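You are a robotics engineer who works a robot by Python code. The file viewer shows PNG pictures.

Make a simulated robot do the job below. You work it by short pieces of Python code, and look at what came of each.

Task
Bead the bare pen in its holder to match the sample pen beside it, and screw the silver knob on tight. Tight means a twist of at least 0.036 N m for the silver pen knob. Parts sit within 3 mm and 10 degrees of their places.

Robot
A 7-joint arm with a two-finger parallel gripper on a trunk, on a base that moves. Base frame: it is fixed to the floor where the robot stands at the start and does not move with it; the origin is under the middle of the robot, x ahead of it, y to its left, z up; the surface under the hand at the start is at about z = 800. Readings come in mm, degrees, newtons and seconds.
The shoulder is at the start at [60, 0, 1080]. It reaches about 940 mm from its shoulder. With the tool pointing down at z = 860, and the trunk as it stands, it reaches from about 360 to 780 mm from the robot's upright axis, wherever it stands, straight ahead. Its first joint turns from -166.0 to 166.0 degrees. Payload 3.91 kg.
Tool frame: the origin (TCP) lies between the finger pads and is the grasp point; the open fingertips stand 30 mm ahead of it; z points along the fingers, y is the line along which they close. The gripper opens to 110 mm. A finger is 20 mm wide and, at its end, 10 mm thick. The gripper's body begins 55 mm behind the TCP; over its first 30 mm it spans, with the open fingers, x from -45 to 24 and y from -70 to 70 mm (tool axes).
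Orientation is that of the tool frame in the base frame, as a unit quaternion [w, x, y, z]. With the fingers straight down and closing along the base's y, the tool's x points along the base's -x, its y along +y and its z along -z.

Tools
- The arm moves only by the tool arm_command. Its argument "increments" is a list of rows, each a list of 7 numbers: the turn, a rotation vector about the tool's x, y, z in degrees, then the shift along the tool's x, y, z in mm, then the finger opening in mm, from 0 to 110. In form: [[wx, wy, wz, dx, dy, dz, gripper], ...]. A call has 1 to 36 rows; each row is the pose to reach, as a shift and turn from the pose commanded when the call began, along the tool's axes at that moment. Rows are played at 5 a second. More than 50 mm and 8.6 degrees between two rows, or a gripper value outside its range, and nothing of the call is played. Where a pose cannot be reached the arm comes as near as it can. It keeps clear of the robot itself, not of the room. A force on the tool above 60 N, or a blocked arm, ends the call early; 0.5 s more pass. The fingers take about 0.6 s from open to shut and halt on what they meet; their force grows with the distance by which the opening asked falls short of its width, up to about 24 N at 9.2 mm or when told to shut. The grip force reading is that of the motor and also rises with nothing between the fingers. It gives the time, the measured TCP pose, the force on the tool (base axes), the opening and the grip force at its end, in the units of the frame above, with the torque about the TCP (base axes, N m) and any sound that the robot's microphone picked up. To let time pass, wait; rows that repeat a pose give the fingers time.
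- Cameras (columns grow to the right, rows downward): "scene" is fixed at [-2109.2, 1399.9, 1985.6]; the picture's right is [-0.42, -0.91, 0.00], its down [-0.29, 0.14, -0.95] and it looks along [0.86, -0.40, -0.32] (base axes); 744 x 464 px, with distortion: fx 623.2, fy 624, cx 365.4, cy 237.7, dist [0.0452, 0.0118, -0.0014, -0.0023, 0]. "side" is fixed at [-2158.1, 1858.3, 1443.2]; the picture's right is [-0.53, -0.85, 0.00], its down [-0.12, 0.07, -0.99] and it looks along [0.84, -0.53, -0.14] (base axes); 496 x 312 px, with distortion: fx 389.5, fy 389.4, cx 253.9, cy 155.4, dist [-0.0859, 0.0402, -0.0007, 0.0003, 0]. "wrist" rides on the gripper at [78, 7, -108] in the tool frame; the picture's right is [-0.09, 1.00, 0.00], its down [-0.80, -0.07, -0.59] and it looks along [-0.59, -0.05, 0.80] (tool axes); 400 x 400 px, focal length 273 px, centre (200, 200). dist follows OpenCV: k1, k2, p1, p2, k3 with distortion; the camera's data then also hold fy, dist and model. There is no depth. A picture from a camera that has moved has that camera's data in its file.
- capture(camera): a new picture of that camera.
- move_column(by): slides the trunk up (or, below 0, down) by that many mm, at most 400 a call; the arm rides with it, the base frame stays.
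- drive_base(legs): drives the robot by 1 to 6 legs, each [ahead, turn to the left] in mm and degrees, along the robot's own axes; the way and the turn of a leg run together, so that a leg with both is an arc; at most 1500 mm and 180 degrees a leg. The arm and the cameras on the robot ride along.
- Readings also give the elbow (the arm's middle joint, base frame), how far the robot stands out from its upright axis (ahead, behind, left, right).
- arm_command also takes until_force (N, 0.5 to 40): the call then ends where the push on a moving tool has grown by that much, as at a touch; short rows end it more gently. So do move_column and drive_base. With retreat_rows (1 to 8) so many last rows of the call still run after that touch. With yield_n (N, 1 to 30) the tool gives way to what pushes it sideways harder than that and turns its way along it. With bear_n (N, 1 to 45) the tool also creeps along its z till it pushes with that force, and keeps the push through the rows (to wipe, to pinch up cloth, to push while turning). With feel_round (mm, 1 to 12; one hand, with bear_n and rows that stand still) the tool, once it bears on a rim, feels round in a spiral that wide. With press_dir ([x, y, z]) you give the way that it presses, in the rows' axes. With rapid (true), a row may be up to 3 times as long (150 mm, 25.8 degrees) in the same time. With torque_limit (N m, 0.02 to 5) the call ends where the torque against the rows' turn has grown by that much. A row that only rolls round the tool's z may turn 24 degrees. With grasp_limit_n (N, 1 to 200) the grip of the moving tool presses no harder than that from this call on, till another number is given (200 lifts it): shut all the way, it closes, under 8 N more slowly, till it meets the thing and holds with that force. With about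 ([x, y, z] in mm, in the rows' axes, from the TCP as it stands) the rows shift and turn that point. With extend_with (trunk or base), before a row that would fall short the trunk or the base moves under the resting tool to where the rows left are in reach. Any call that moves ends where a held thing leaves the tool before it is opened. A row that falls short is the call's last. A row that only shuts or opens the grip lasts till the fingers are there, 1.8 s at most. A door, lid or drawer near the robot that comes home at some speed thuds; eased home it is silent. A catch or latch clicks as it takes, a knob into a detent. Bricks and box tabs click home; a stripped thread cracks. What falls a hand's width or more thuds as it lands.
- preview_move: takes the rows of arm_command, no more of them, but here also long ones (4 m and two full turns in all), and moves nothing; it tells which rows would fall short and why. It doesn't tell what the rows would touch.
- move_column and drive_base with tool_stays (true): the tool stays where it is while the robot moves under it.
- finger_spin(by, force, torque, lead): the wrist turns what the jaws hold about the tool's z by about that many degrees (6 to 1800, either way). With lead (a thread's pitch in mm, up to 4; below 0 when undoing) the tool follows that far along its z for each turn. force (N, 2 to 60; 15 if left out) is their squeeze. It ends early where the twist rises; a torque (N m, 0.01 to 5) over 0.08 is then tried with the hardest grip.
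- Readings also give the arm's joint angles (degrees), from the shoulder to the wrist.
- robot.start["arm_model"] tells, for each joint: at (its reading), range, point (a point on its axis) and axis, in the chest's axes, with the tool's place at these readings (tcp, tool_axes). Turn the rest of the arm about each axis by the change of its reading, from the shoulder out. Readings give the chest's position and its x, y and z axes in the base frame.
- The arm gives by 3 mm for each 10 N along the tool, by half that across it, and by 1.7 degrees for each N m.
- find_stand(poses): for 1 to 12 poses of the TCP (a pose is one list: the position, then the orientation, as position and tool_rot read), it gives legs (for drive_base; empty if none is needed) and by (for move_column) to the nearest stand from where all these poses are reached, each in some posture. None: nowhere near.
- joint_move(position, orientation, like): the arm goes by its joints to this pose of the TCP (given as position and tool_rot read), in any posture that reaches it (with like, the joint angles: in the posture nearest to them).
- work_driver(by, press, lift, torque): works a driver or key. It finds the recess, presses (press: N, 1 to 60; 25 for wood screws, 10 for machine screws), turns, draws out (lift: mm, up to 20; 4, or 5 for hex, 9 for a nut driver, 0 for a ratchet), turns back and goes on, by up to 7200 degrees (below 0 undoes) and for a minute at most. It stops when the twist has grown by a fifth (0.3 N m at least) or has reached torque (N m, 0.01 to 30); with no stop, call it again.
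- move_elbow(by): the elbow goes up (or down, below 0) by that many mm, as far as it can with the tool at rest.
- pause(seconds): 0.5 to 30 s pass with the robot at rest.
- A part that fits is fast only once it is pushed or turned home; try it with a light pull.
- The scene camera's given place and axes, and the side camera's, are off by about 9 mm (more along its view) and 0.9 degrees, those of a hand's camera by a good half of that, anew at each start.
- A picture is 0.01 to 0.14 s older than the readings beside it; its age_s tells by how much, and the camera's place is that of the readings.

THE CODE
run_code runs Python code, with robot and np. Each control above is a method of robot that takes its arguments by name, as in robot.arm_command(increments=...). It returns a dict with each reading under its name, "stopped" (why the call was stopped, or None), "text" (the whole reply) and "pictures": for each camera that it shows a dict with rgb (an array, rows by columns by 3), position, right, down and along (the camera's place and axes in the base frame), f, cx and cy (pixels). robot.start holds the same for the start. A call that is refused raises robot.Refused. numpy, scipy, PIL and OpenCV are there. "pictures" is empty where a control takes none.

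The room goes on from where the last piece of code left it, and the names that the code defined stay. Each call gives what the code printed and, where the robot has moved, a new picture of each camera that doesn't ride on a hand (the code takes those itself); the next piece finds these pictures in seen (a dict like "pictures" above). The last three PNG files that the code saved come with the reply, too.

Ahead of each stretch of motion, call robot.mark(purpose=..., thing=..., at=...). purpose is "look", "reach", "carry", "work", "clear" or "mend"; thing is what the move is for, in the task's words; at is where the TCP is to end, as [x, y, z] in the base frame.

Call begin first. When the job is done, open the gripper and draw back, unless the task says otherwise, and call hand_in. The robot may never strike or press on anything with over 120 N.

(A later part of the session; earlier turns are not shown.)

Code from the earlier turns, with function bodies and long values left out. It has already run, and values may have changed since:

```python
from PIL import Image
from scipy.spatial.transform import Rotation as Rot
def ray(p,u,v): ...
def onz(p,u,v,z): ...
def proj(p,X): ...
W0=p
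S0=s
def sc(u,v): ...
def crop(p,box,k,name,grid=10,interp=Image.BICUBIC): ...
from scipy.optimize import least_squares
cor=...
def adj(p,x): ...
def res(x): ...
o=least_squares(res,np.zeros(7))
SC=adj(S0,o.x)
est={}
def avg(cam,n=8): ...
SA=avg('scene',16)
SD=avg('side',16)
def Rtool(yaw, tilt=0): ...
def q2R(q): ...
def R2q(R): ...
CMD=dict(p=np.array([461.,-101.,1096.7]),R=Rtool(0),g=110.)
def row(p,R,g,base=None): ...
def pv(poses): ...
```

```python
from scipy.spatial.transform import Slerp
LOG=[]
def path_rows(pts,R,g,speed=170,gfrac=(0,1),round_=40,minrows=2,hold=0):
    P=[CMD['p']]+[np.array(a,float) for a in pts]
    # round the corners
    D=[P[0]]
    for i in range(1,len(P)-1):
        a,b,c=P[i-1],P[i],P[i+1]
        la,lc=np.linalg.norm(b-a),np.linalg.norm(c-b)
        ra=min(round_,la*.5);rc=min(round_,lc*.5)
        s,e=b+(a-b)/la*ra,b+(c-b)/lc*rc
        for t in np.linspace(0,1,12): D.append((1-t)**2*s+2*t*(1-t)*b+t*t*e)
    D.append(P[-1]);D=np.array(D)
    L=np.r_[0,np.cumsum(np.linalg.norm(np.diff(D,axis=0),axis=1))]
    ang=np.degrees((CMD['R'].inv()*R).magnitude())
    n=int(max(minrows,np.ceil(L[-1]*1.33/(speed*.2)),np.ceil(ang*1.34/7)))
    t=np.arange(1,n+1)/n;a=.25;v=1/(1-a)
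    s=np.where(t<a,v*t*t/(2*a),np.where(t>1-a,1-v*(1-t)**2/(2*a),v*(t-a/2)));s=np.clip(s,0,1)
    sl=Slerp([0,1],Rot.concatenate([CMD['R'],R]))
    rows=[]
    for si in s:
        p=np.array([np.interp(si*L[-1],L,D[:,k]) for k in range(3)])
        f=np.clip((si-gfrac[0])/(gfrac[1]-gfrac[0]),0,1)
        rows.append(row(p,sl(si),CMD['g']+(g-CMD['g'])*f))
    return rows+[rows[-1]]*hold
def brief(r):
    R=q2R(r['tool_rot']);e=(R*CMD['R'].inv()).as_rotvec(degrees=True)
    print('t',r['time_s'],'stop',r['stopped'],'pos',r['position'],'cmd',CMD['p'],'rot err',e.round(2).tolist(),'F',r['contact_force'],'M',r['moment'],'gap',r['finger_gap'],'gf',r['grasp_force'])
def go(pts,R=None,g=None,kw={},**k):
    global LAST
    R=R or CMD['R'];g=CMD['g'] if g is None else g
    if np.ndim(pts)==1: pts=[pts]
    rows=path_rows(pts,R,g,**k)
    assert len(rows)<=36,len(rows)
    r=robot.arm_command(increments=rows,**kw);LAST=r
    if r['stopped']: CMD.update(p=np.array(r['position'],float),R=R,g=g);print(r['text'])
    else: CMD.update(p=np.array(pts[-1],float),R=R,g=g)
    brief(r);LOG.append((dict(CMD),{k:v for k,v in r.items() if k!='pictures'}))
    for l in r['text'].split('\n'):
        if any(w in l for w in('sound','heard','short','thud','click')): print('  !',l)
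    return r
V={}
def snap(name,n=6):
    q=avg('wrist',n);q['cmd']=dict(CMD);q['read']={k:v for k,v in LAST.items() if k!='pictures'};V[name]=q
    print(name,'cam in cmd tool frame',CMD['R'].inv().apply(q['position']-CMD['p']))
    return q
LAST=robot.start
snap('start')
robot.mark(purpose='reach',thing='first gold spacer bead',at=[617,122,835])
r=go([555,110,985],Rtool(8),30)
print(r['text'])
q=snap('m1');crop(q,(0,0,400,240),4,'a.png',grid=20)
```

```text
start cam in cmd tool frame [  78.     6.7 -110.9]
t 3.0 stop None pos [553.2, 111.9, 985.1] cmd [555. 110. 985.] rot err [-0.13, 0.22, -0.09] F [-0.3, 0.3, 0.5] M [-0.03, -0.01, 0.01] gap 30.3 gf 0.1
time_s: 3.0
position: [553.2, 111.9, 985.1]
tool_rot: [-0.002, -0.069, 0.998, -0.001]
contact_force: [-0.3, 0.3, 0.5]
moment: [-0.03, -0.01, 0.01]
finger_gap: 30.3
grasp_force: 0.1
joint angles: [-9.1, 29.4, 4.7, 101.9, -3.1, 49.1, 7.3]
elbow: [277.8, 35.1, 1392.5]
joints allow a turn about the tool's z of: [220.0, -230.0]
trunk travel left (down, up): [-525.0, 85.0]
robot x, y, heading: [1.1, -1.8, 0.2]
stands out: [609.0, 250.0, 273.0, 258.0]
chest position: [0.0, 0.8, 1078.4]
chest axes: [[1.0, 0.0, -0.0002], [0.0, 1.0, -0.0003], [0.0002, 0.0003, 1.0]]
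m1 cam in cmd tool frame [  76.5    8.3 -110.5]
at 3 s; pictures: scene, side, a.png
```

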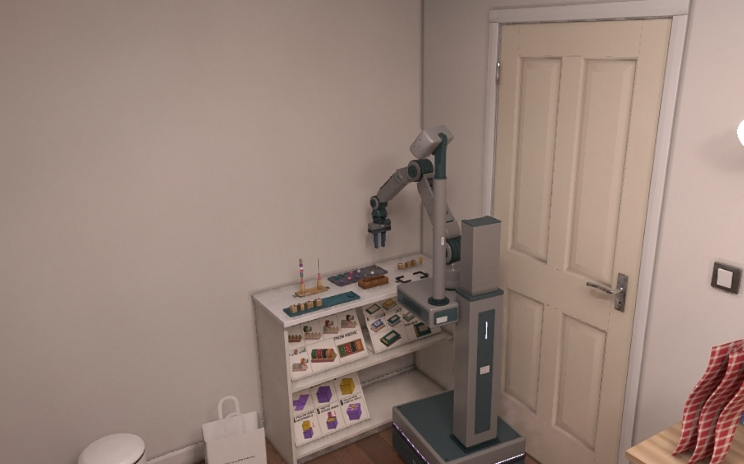

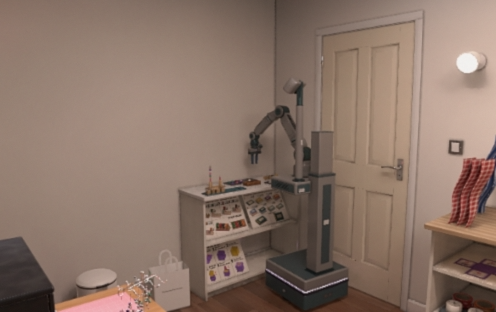

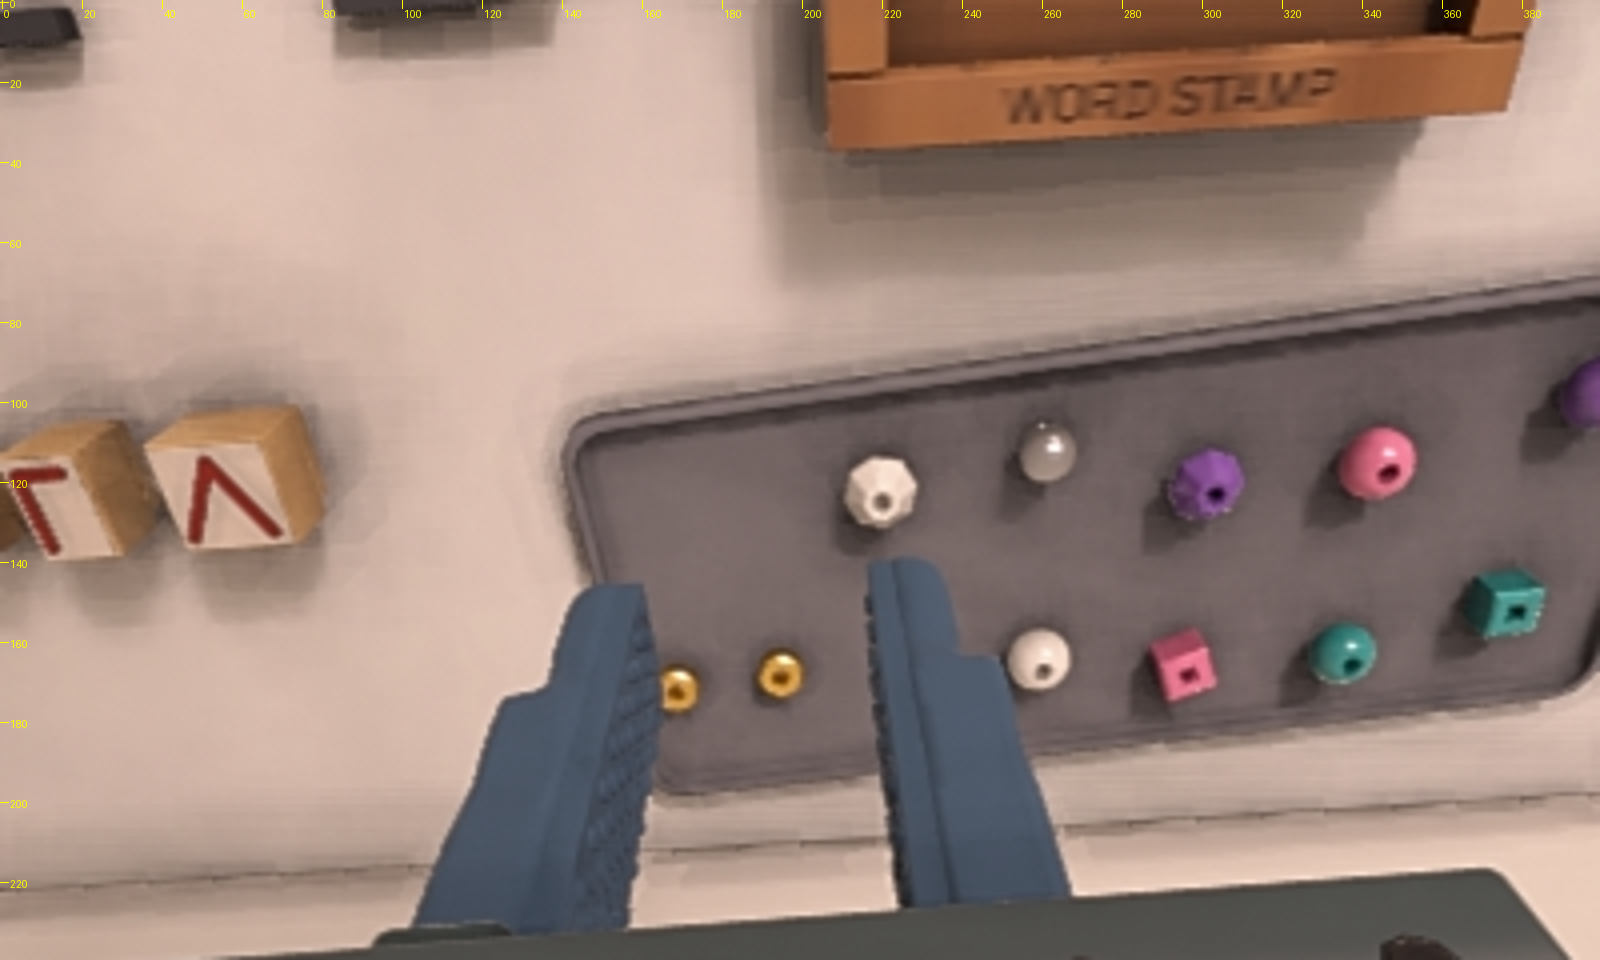

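```python
crop(V['m1'],(130,95,290,205),9,'a.png')
crop(V['m1'],(270,75,400,185),10,'b.png')
crop(V['start'],(0,110,400,260),4,'c.png',grid=20)
def tri(obs):
    A=np.zeros((3,3));b=np.zeros(3)
    for p,uv in obs:
        o,d=ray(p,*uv);M=np.eye(3)-np.outer(d,d);A+=M;b+=M@o
    X=np.linalg.solve(A,b);return X,[ (proj(p,X)-uv) for p,uv in obs]
print(tri([(V['start'],(356.3,138)),(V['m1'],(219.3,122))]))
print(tri([(V['start'],(380.8,163.2)),(V['m1'],(259,163.8))]))
print(tri([(V['start'],(387,128)),(V['m1'],(261,112))]))
for n in V:
    q=V[n];R=q['cmd']['R'].inv()
    print(n,[R.apply(q[k]).round(4).tolist() for k in('right','down','along')])
    R=q2R(q['read']['tool_rot']).inv()
    print(n,[R.apply(q[k]).round(4).tolist() for k in('right','down','along')],R.apply(q['position']-q['read']['position']))
```

```text
(array([581.5, 133.3, 808. ]), [array([-0.3,  1. ]), array([ 0.5, -1.5])])
(array([630. , 184.7, 808.7]), [array([-0.1,  0.7]), array([ 0.2, -0.9])])
(array([569.2, 176.5, 807. ]), [array([-0.4,  0.9]), array([ 0.5, -1.2])])
start [[-0.0894, 0.996, -0.0008], [-0.8003, -0.0725, -0.5952], [-0.5929, -0.0525, 0.8036]]
start [[-0.0894, 0.996, -0.0008], [-0.8003, -0.0725, -0.5952], [-0.5929, -0.0525, 0.8036]] [  77.9    6.1 -110.9]
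m1 [[-0.0891, 0.996, 0.0028], [-0.8033, -0.0702, -0.5913], [-0.5889, -0.055, 0.8064]]
m1 [[-0.0875, 0.9961, 0.0007], [-0.801, -0.0699, -0.5945], [-0.5923, -0.0527, 0.8041]] [  75.4    5.9 -110.1]
at 3 s; pictures: a.png, b.png, c.png
```

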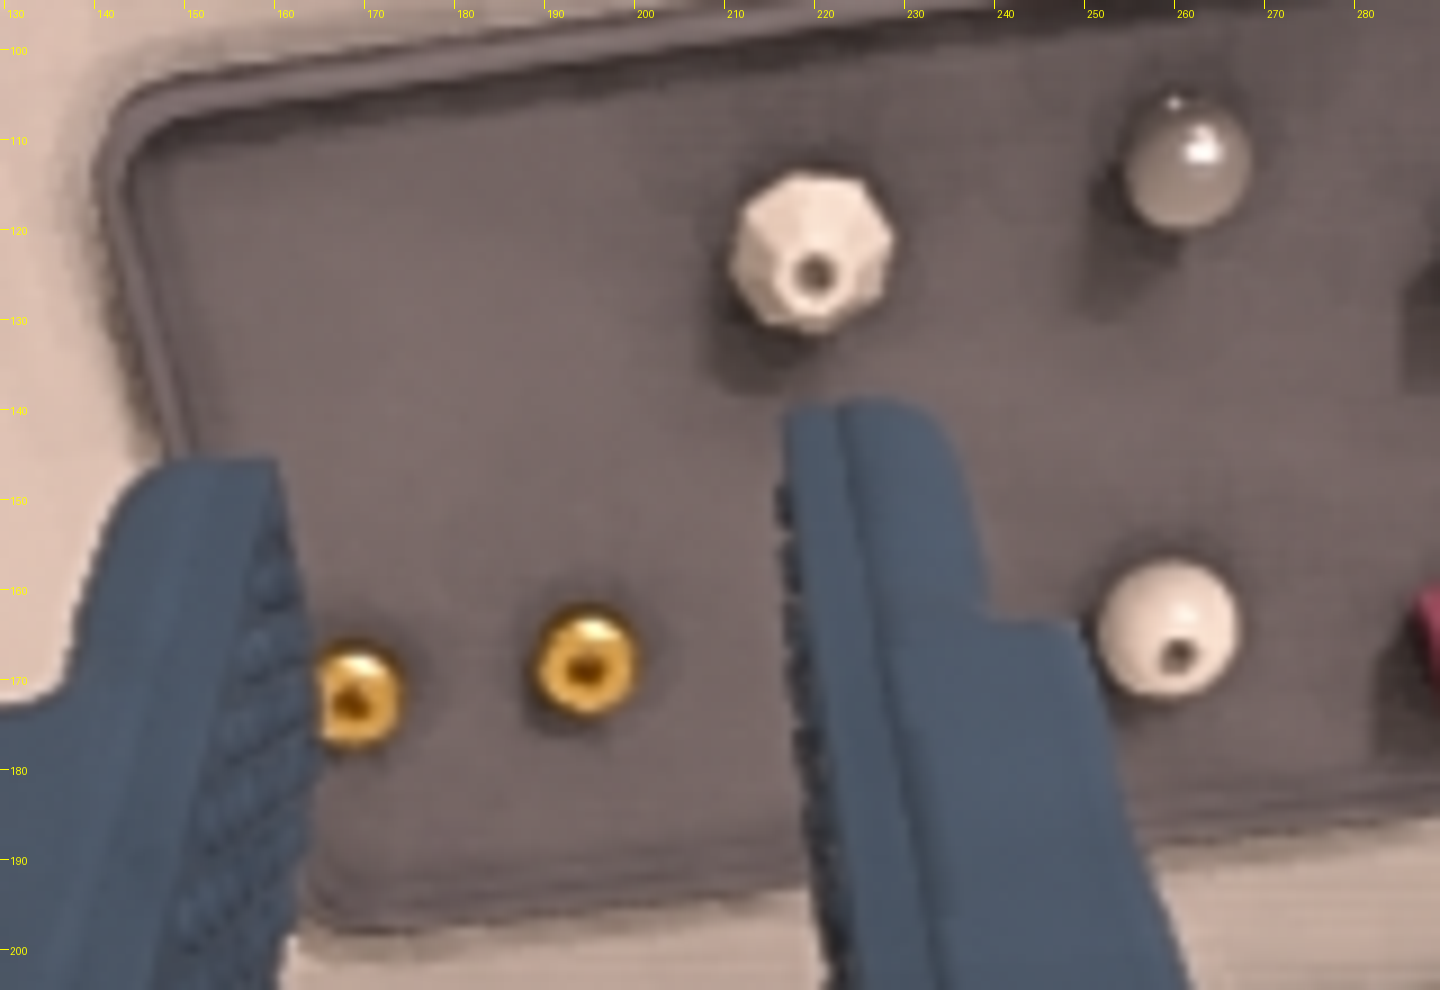

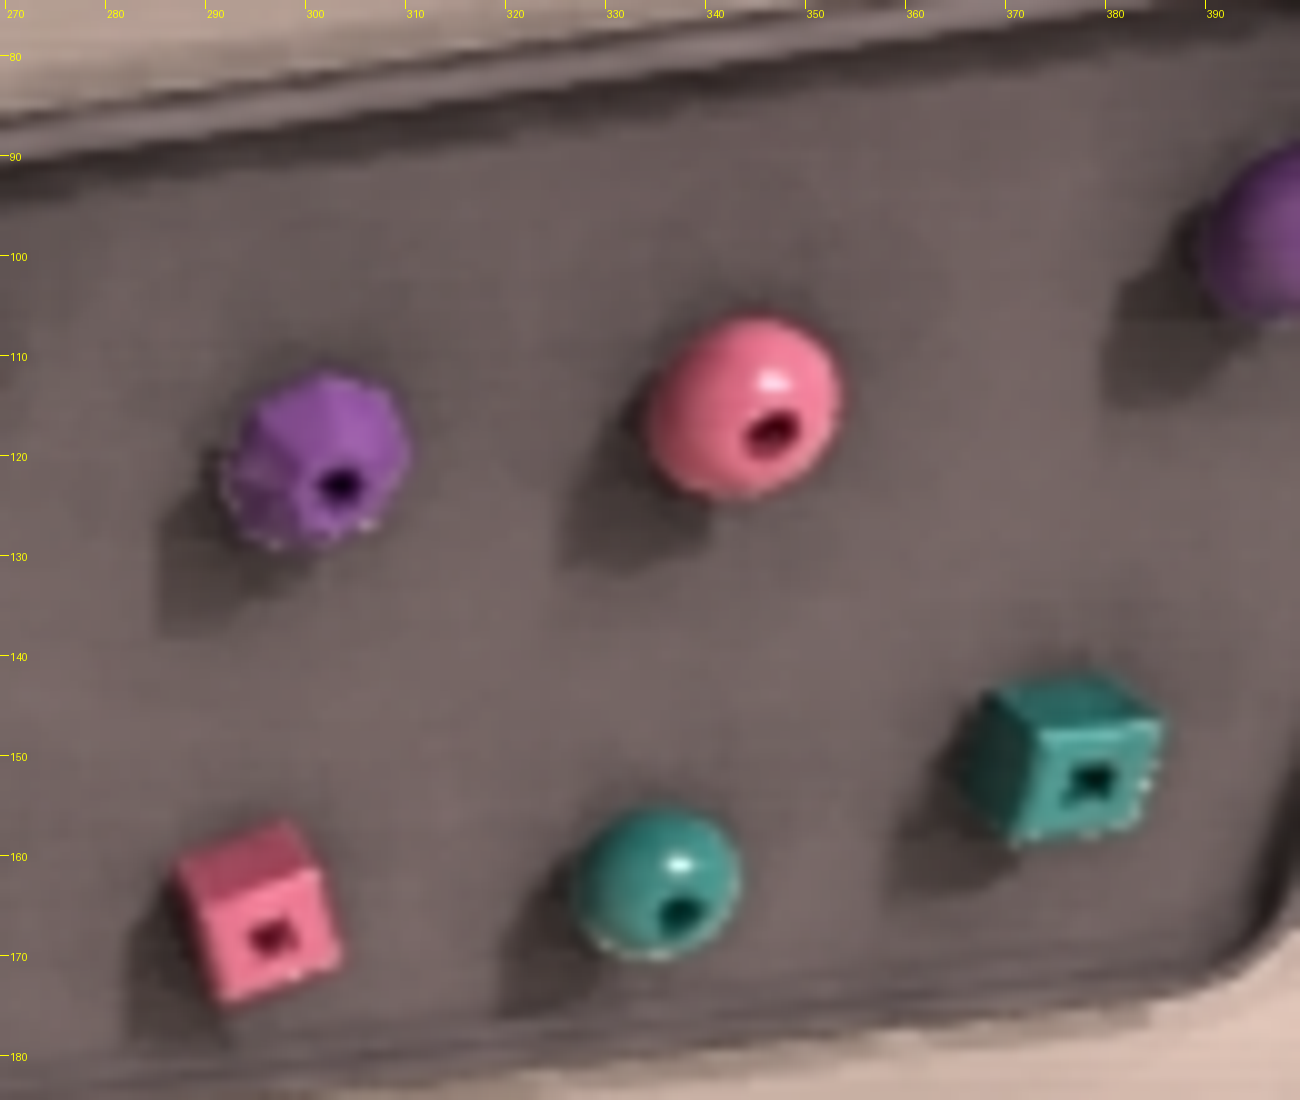

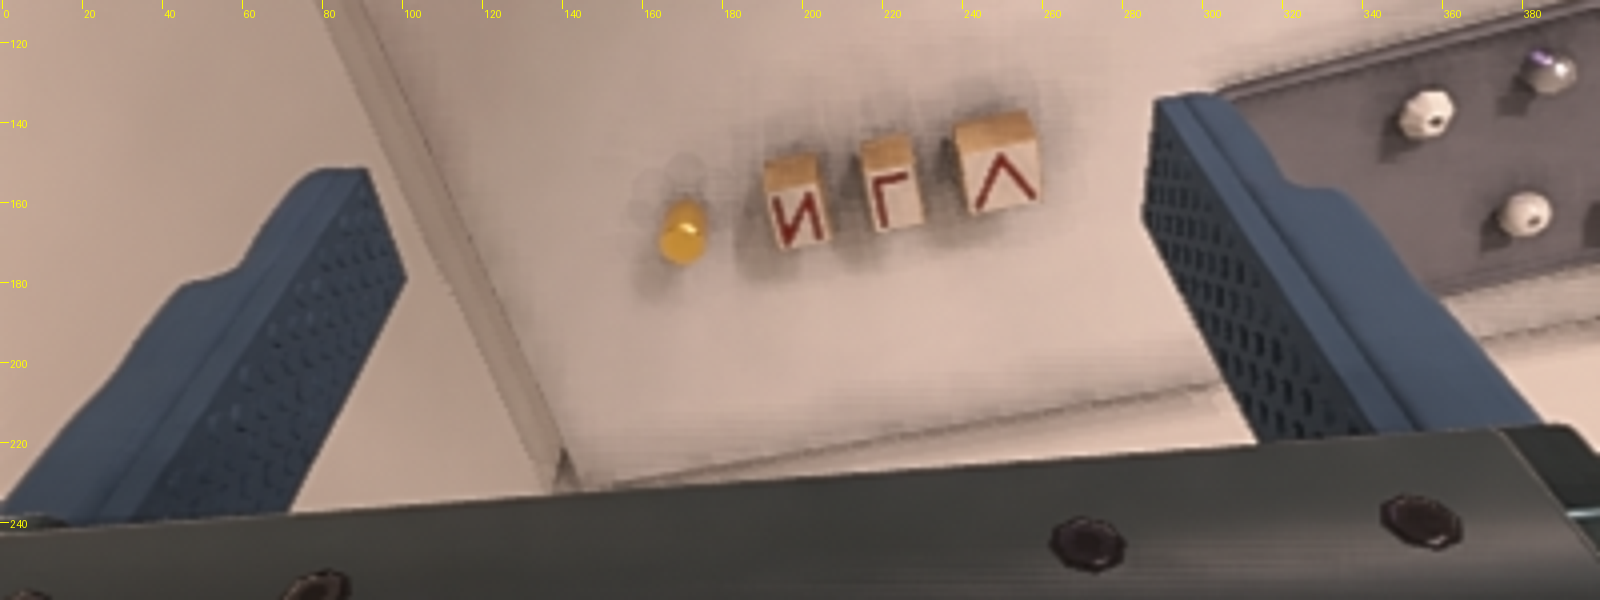

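```python
def nomcam(pos=(78,7,-108)):
    Rm=np.array([[-0.0894,0.996,-0.0008],[-0.8003,-0.0725,-0.5952],[-0.5929,-0.0525,0.8036]])
    U,_,Vt=np.linalg.svd(Rm);Rm=U@Vt
    return dict(position=np.array(pos,float),right=Rm[0],down=Rm[1],along=Rm[2],f=272.7,cx=199.5,cy=199.5)
C0=nomcam()
for g in (110,30):
    for sy in(-1,1):
        print(g,sy,[proj(C0,[x,sy*g/2,z]) for x,z in((10,30),(-10,30),(10,0),(-10,0))])
ims=[crop(V['start'],(20,140,110,245),7,None),crop(V['start'],(275,125,365,230),7,None)]
o=Image.new('RGB',(1260,735));o.paste(ims[0],(0,0));o.paste(ims[1],(630,0));o.save('a.png')
crop(V['m1'],(120,130,250,240),9,'b.png')
```

```text
110 -1 [array([101. , 158.5]), array([111. , 187.7]), array([ 82.8, 188.3]), array([ 96. , 219.9])]
110 1 [array([298.1, 142.3]), array([293.9, 173.7]), array([317.3, 170.3]), array([310.6, 204.8])]
30 -1 [array([171. , 152.7]), array([176. , 182.7]), array([165.6, 181.9]), array([172. , 214.6])]
30 1 [array([224.7, 148.3]), array([225.9, 178.9]), array([229.5, 177. ]), array([230.5, 210.5])]
at 3 s; pictures: a.png, b.png
```

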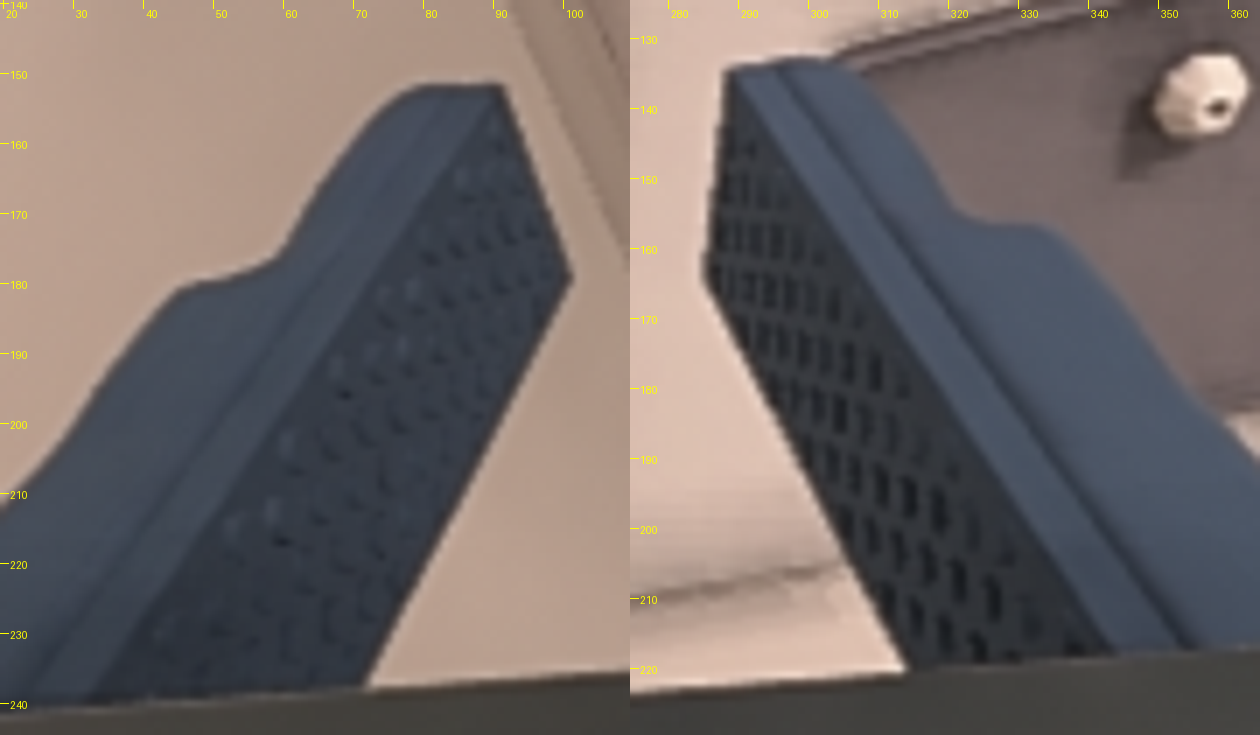

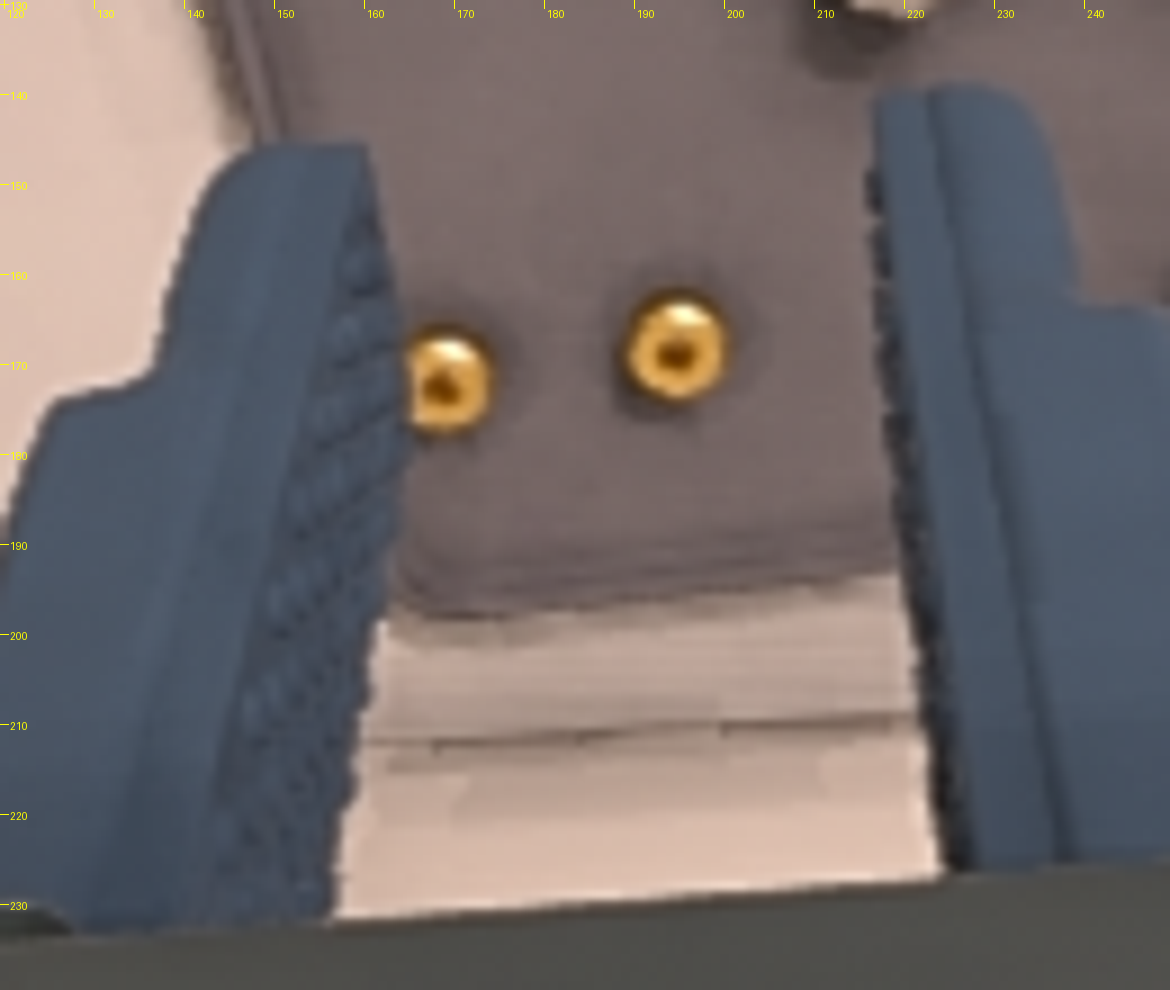

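```python
fp=[(110,-1,1,(91,151.3)),(110,-1,-1,(101.1,179.2)),(110,1,1,(287.9,134.5)),(110,1,-1,(284.9,164.2)),(30,-1,1,(160.1,145.5)),(30,-1,-1,(165.6,175)),(30,1,1,(216.6,140.3))]
fl=[(110,-1,-1,(71.8,237.5)),(110,-1,1,(32,239.5)),(110,1,-1,(313.8,220.3)),(110,1,1,(343.8,218)),(30,-1,-1,(156.3,231.3)),(30,1,1,(228,226.3))]
def fres(C,w,d):
    r=[]
    for g,sy,sx,uv in fp: r+=list((proj(C,[sx*w,sy*(g/2+d),30])-uv)/.4)
    for g,sy,sx,uv in fl:
        a=proj(C,[sx*w,sy*(g/2+d),30]);b=proj(C,[sx*w,sy*(g/2+d),-20]);t=(b-a)/np.linalg.norm(b-a)
        e=np.array(uv)-a;r.append((t[0]*e[1]-t[1]*e[0])/.6)
    return np.array(r)
def res(x): return np.r_[fres(adj(C0,x),x[6],x[7]),x[:3]/.5,x[3:6]/4,(x[6]-10)/1,x[7]/.5]
o=least_squares(res,np.r_[np.zeros(6),10,0]);print(o.x.round(2).tolist(),o.fun)
print(np.sqrt(np.diag(np.linalg.inv(o.jac.T@o.jac))).round(2).tolist())
CT=adj(C0,o.x);print(CT['position'])
def toolpose(q):
    # mean of the commanded pose, the reading and the pose given with the picture
    Rc=np.array([q['right'],q['down'],q['along']]).T@np.array([C0['right'],C0['down'],C0['along']])
    Rc=Rot.from_matrix(Rc);Rr=q2R(q['read']['tool_rot'])
    R=Rot.concatenate([Rc,Rr,q['cmd']['R']]).mean()
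    pc=q['position']-R.apply(C0['position'])
    return (pc+np.array(q['read']['position'])+q['cmd']['p'])/3,R
def camw(p,R,C=None):
    C=C or CT;q=dict(C)
    for k in('right','down','along'):q[k]=R.apply(C[k])
    q['position']=p+R.apply(C['position']);return q
def cw(n): return camw(*toolpose(V[n]))
for a,b in(((356.3,138),(219.6,122.2)),((380.8,163.2),(259.3,164.2)),((387,128),(261.5,112.5))):
    print(tri([(cw('start'),a),(cw('m1'),b)]))
M1=dict(gold2=(168.6,171.6),gold1=(194.6,168),wfac=(219.6,122.2),wround=(259.3,164.2),knob=(261.5,112.5),pfac=(301,120.3),pinkround=(344,115.2),pinkcube=(295.3,165.6),tealround=(335.2,162.8),tealcube=(375.8,150.3))
for n,uv in M1.items(): print(n,onz(cw('m1'),*uv,805 if 'gold' in n else 809))
print('wall',onz(cw('m1'),200,210.3,800),onz(cw('m1'),390,197.5,800),onz(cw('m1'),10,220.5,800),'rim',onz(cw('m1'),190,196,806),onz(cw('m1'),149,146,806))
```

```text
[-0.53, -0.4, -0.08, -2.34, 3.78, -4.11, 9.62, 0.87] [ 0.1  0.2  0.4  1.   0.8 -0.5 -0.3  1.   0.2 -0.3  0.2 -1.7 -1.1  0.6
 -0.3 -0.   0.3 -0.1 -0.3  0.2 -1.1 -0.8 -0.2 -0.6  0.9 -1.  -0.4  1.7]
[0.12, 0.2, 0.13, 0.46, 0.4, 0.64, 0.1, 0.15]
[  75.7   10.8 -112.1]
(array([584.4, 140.9, 816.6]), [array([-0.1,  0.2]), array([ 0.1, -0.3])])
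(array([632.6, 191.9, 817.9]), [array([ 0. , -0.1]), array([-0. ,  0.1])])
(array([572.1, 183.6, 816.2]), [array([-0.1,  0.2]), array([ 0.1, -0.3])])
gold2 [655.2  84.6 805. ]
gold1 [648.6 116.7 805. ]
wfac [587.6 141.6 809. ]
wround [637.4 194.5 809. ]
knob [574.8 185.4 809. ]
pfac [581.2 230.1 809. ]
pinkround [573.4 275.1 809. ]
pinkcube [637.3 238.6 809. ]
tealround [631.3 286.  809. ]
tealcube [612.7 328.  809. ]
wall [719.3 127.1 800. ] [685.5 385.4 800. ] [ 750.1 -144.3  800. ] rim [690.8 112.3 806. ] [621.1  62.5 806. ]
at 3 s; pictures: none, as the robot has not moved
```

```python
g1=onz(cw('m1'),*M1['gold1'],813);print(g1)
r=go([[g1[0]-12,g1[1]-1.5,905],[g1[0]-2,g1[1],872]],Rtool(8),24,speed=130)
q=snap('m2');crop(q,(0,0,400,240),4,'a.png',grid=20);crop(q,(130,70,270,180),9,'b.png')
```

```text
[644.  116.5 813. ]
t 5.1 stop None pos [643.9, 115.1, 872.1] cmd [642.  116.5 872. ] rot err [0.0, 0.0, 0.02] F [0.0, 1.1, 0.4] M [-0.01, 0.0, 0.03] gap 23.9 gf 0.0
m2 cam in cmd tool frame [  75.6    5.6 -108.6]
at 5 s; pictures: scene, side, a.png, b.png
```

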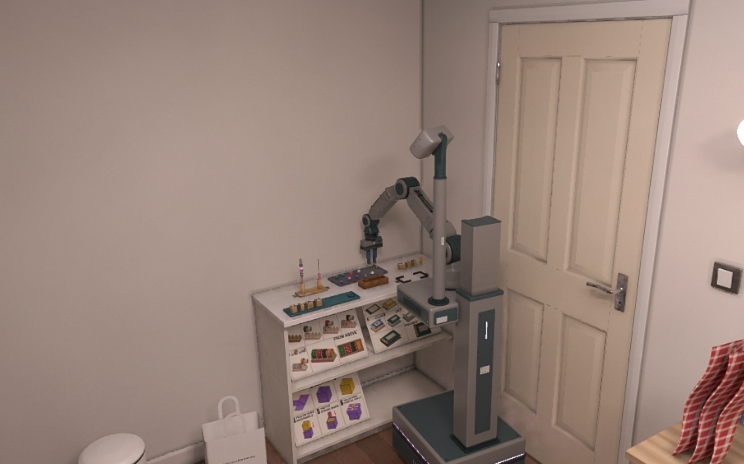

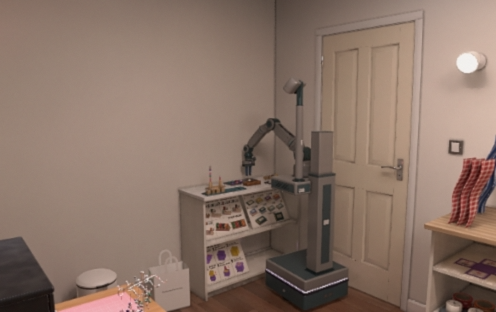

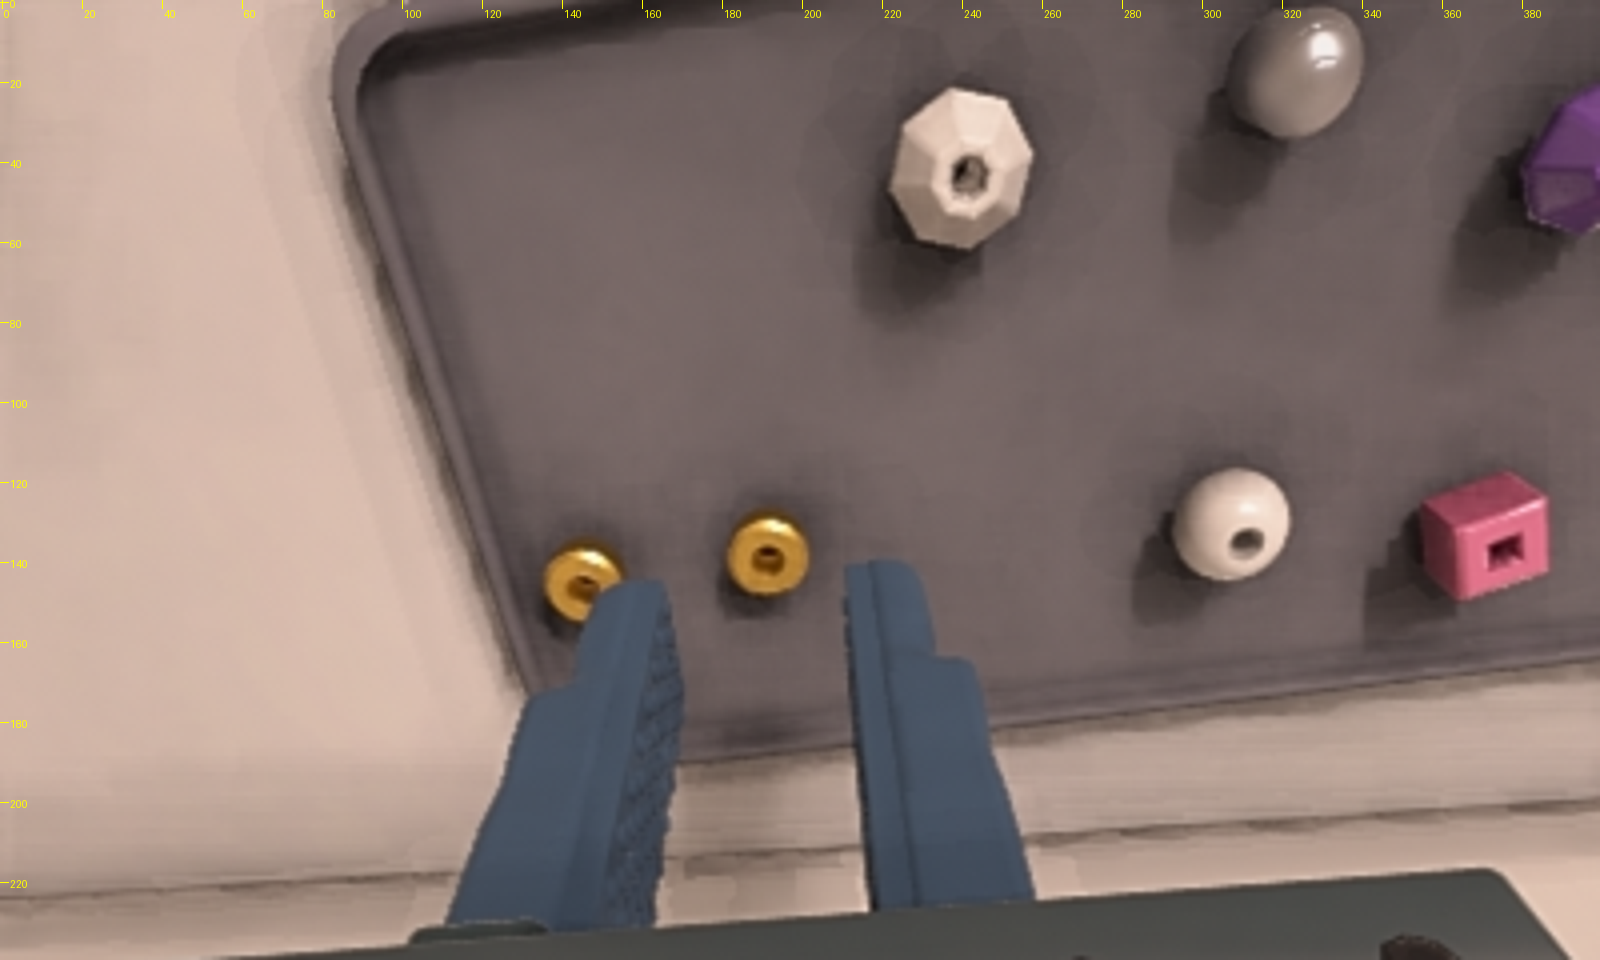

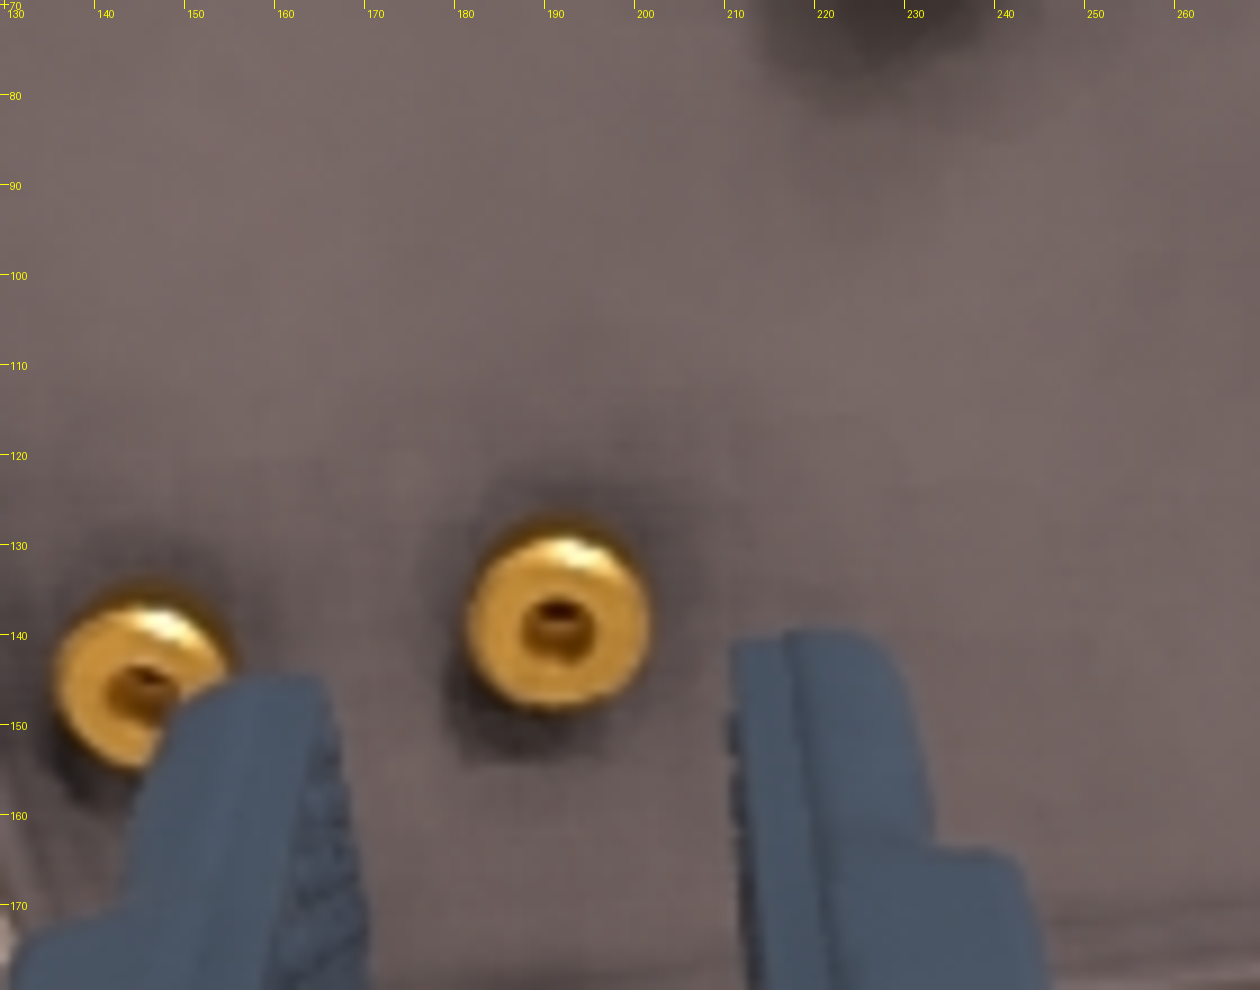

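```python
OBS={'start':dict(wfac=(358.5,139.8),wround=(383.2,164.4),knobc=(387.2,127.8)),
 'm1':dict(wfac=(220.1,124.9),wround=(260.4,167.1),pinkcube=(296.6,168.2),gold1=(194.8,168.7),gold2=(168.7,172.4),knobc=(261.5,112.5),pc_a=(301.3,161.5),pc_b=(303.7,170.9),pc_c=(292,175),pc_d=(298,156.3)),
 'm2':dict(wfac=(241.6,42.8),wround=(310.9,134.6),pinkcube=(375.7,136.8),gold1=(191.6,139.6),gold2=(145.5,146.8),knobc=(323,17),pc_a=(386,124.8),pc_b=(386.3,143),pc_c=(364.8,149.2),pc_d=(376,116.8))}
XM=o.x.copy()
def BA(views=None,show=True,sp=.7,sr=.15,extra=None,sig=.35):
    global CT,XM,PT,POSE
    views=views or list(OBS)
    from collections import Counter
    cnt=Counter(k for v in views for k in OBS[v]);names=[k for k in cnt if cnt[k]>1]
    T0={v:toolpose(V[v]) for v in views}
    P0=[tri([(camw(*T0[v]),OBS[v][k]) for v in views if k in OBS[v]])[0] for k in names]
    nv=len(views)
    def unpack(x):
        C=adj(C0,x[:6]);T={}
        for i,v in enumerate(views):
            d=x[8+6*i:14+6*i];T[v]=(T0[v][0]+d[3:],Rot.from_rotvec(np.radians(d[:3]))*T0[v][1])
        P=dict(zip(names,x[8+6*nv:].reshape(-1,3)));return C,T,P
    def res(x):
        C,T,P=unpack(x)
        r=list(fres(C,x[6],x[7]))+list(x[:3]/.5)+list(x[3:6]/4)+[x[6]-10,x[7]/.5]
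        d=x[8:8+6*nv].reshape(-1,6);r+=list((d[:,:3]/sr).ravel())+list((d[:,3:]/sp).ravel())
        for v in views:
            c=camw(*T[v],C)
            for k,uv in OBS[v].items():
                if k in P: r+=list((proj(c,P[k])-uv)/sig)
        if extra: r+=list(extra(P,T,C))
        return np.array(r)
    o=least_squares(res,np.r_[XM,np.zeros(6*nv),np.ravel(P0)],loss='soft_l1',f_scale=2)
    C,T,P=unpack(o.x);CT=C;XM=o.x[:8];PT.update(P);POSE.update(T)
    if show:
        print('mount',XM.round(2).tolist(),'cost',round(o.cost,1))
        for i,v in enumerate(views):
            c=camw(*T[v],C);e={k:np.linalg.norm(proj(c,P[k])-uv) for k,uv in OBS[v].items() if k in P}
            print(v,'pose',T[v][0],'-cmd',T[v][0]-V[v]['cmd']['p'],'rot-cmd',(T[v][1]*V[v]['cmd']['R'].inv()).as_rotvec(degrees=True).round(2).tolist(),'worst',max(e,key=e.get) if e else None,round(max(e.values()),1) if e else None)
        for k in names: print('  ',k,P[k])
PT={};POSE={}
BA()
def cb(n): return camw(*POSE[n]) if n in POSE else cw(n)
crop(V['m2'],(285,105,400,165),11,'a.png')
```

```text
mount [-0.47, -0.4, -0.01, -2.32, 4.04, -4.15, 9.62, 0.9] cost 11.8
start pose [ 461.1 -101.1 1097.6] -cmd [ 0.1 -0.1  0.9] rot-cmd [-0.08, -0.04, -0.07] worst knobc 0.2
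m1 pose [554.7 111.  985.7] -cmd [-0.3  1.   0.7] rot-cmd [-0.12, 0.16, -0.0] worst knobc 0.6
m2 pose [643.4 116.1 872.4] -cmd [ 1.4 -0.5  0.4] rot-cmd [0.02, 0.04, 0.01] worst knobc 0.3
   wfac [585.8 141.1 821.1]
   wround [634.6 192.9 820.8]
   knobc [572.8 183.  814.7]
   pinkcube [634.5 235.8 820.1]
   gold1 [646.2 116.7 810.5]
   gold2 [653.5  84.7 809.6]
   pc_a [626.8 240.  818.3]
   pc_b [639.4 246.5 817.7]
   pc_c [643.8 232.7 819.8]
   pc_d [625.9 239.2 807. ]
at 5 s; pictures: a.png
```

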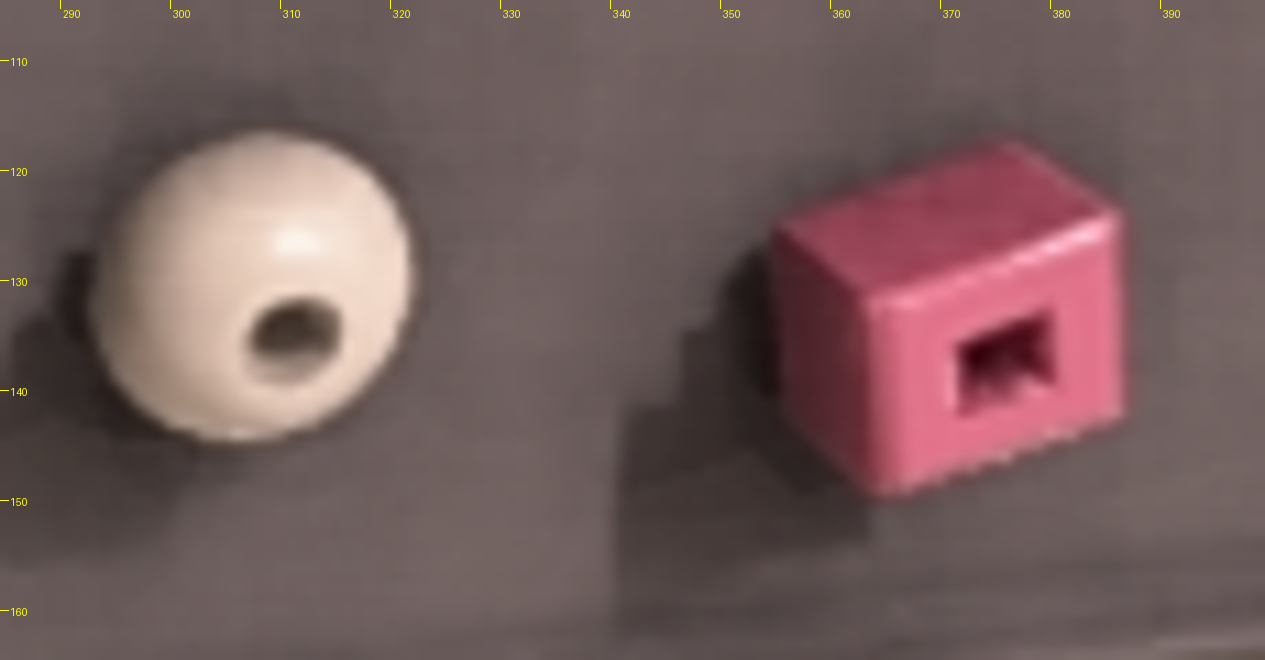

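```python
def rowsabs(lst):  # list of (p,R,g)
    return [row(p,R,g) for p,R,g in lst]
def play(lst,**kw):
    global LAST
    r=robot.arm_command(increments=rowsabs(lst),**kw);LAST=r
    p,R,g=lst[-1]
    if r['stopped']: CMD.update(p=np.array(r['position'],float),R=R,g=g);print(r['text'])
    else: CMD.update(p=np.array(p,float),R=R,g=g)
    brief(r);LOG.append((dict(CMD),{k:v for k,v in r.items() if k!='pictures'}))
    for l in r['text'].split('\n'):
        if any(w in l for w in('sound','heard','short','thud','click')): print('  !',l)
    return r
robot.mark(purpose='reach',thing='first gold spacer bead',at=[645,117,836])
R8=Rtool(8);p0=CMD['p'].copy();tg=np.array([644.8,117.1])
zs=[868,863,858,853,848,844,841,839.5,838.5,837.7,836.9,836.1,835.3,834.5,833.7,832.9,832.1]
lst=[(np.r_[p0[:2]+(tg-p0[:2])*min(1,(i+1)/4),z],R8,24) for i,z in enumerate(zs)]
r=play(lst,until_force=2.5)
q=snap('m3');crop(q,(130,110,270,220),9,'b.png')
```

```text
t 8.7 stop None pos [644.6, 116.9, 833.3] cmd [644.8 117.1 832.1] rot err [0.01, -0.11, 0.02] F [-0.4, -0.2, 2.4] M [-0.04, 0.0, 0.01] gap 23.9 gf 0.0
m3 cam in cmd tool frame [  76.8    6.6 -110.7]
at 9 s; pictures: scene, side, b.png
```

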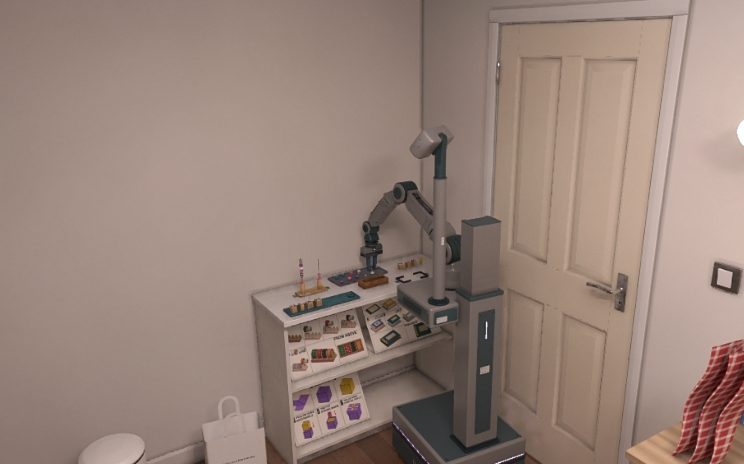

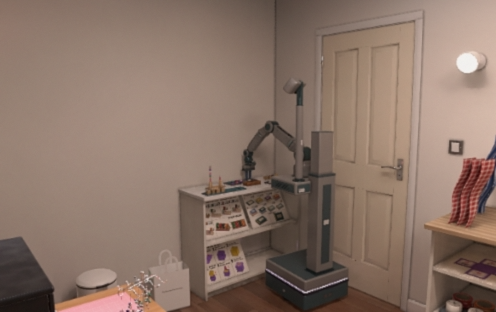

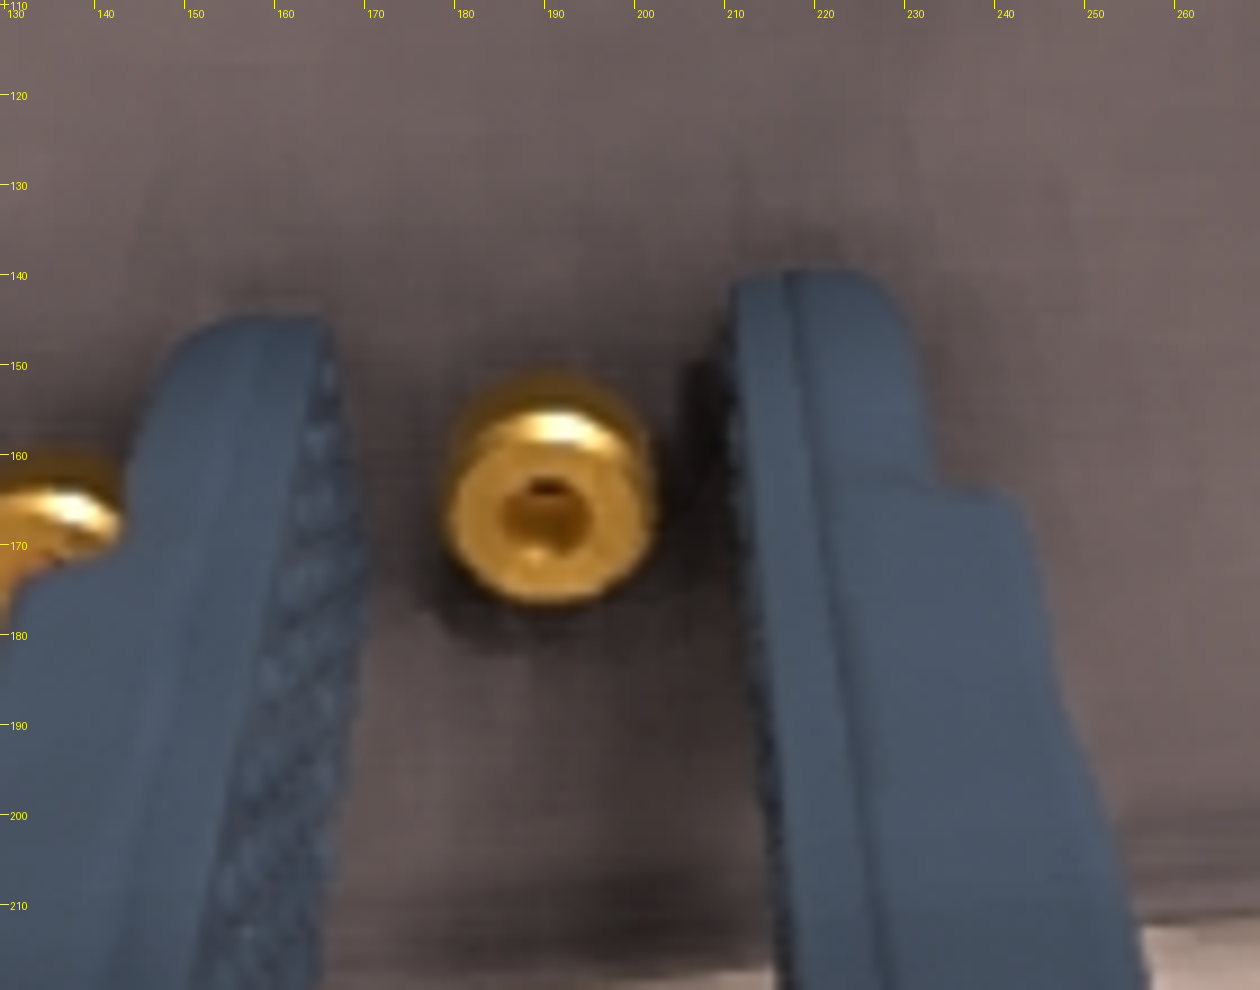

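```python
def intool(uv,z): return onz(CT,*uv,z)
print([intool((190.2,166.8),z) for z in (22,23,24)])
crop(V['m3'],(0,0,400,240),4,'a.png',grid=20)
robot.mark(purpose='reach',thing='first gold spacer bead',at=[645,117,833.5])
P=np.array([644.8,117.1,833.4])
r=play([(P,R8,24),(P,R8,19),(P,R8,15),(P,R8,11),(P,R8,4),(P,R8,4)])
q=snap('m4');crop(q,(150,125,230,200),14,'b.png')
```

```text
[array([-1.2,  0.2, 22. ]), array([-1.8,  0.1, 23. ]), array([-2.4,  0. , 24. ])]
t 10.2 stop None pos [644.1, 116.4, 833.3] cmd [644.8 117.1 833.4] rot err [0.0, 0.0, 0.02] F [-0.2, -0.7, 0.4] M [-0.02, 0.02, 0.0] gap 12.7 gf 21.6
m4 cam in cmd tool frame [  77.2    6.2 -109.5]
at 10 s; pictures: scene, side, a.png, b.png
```

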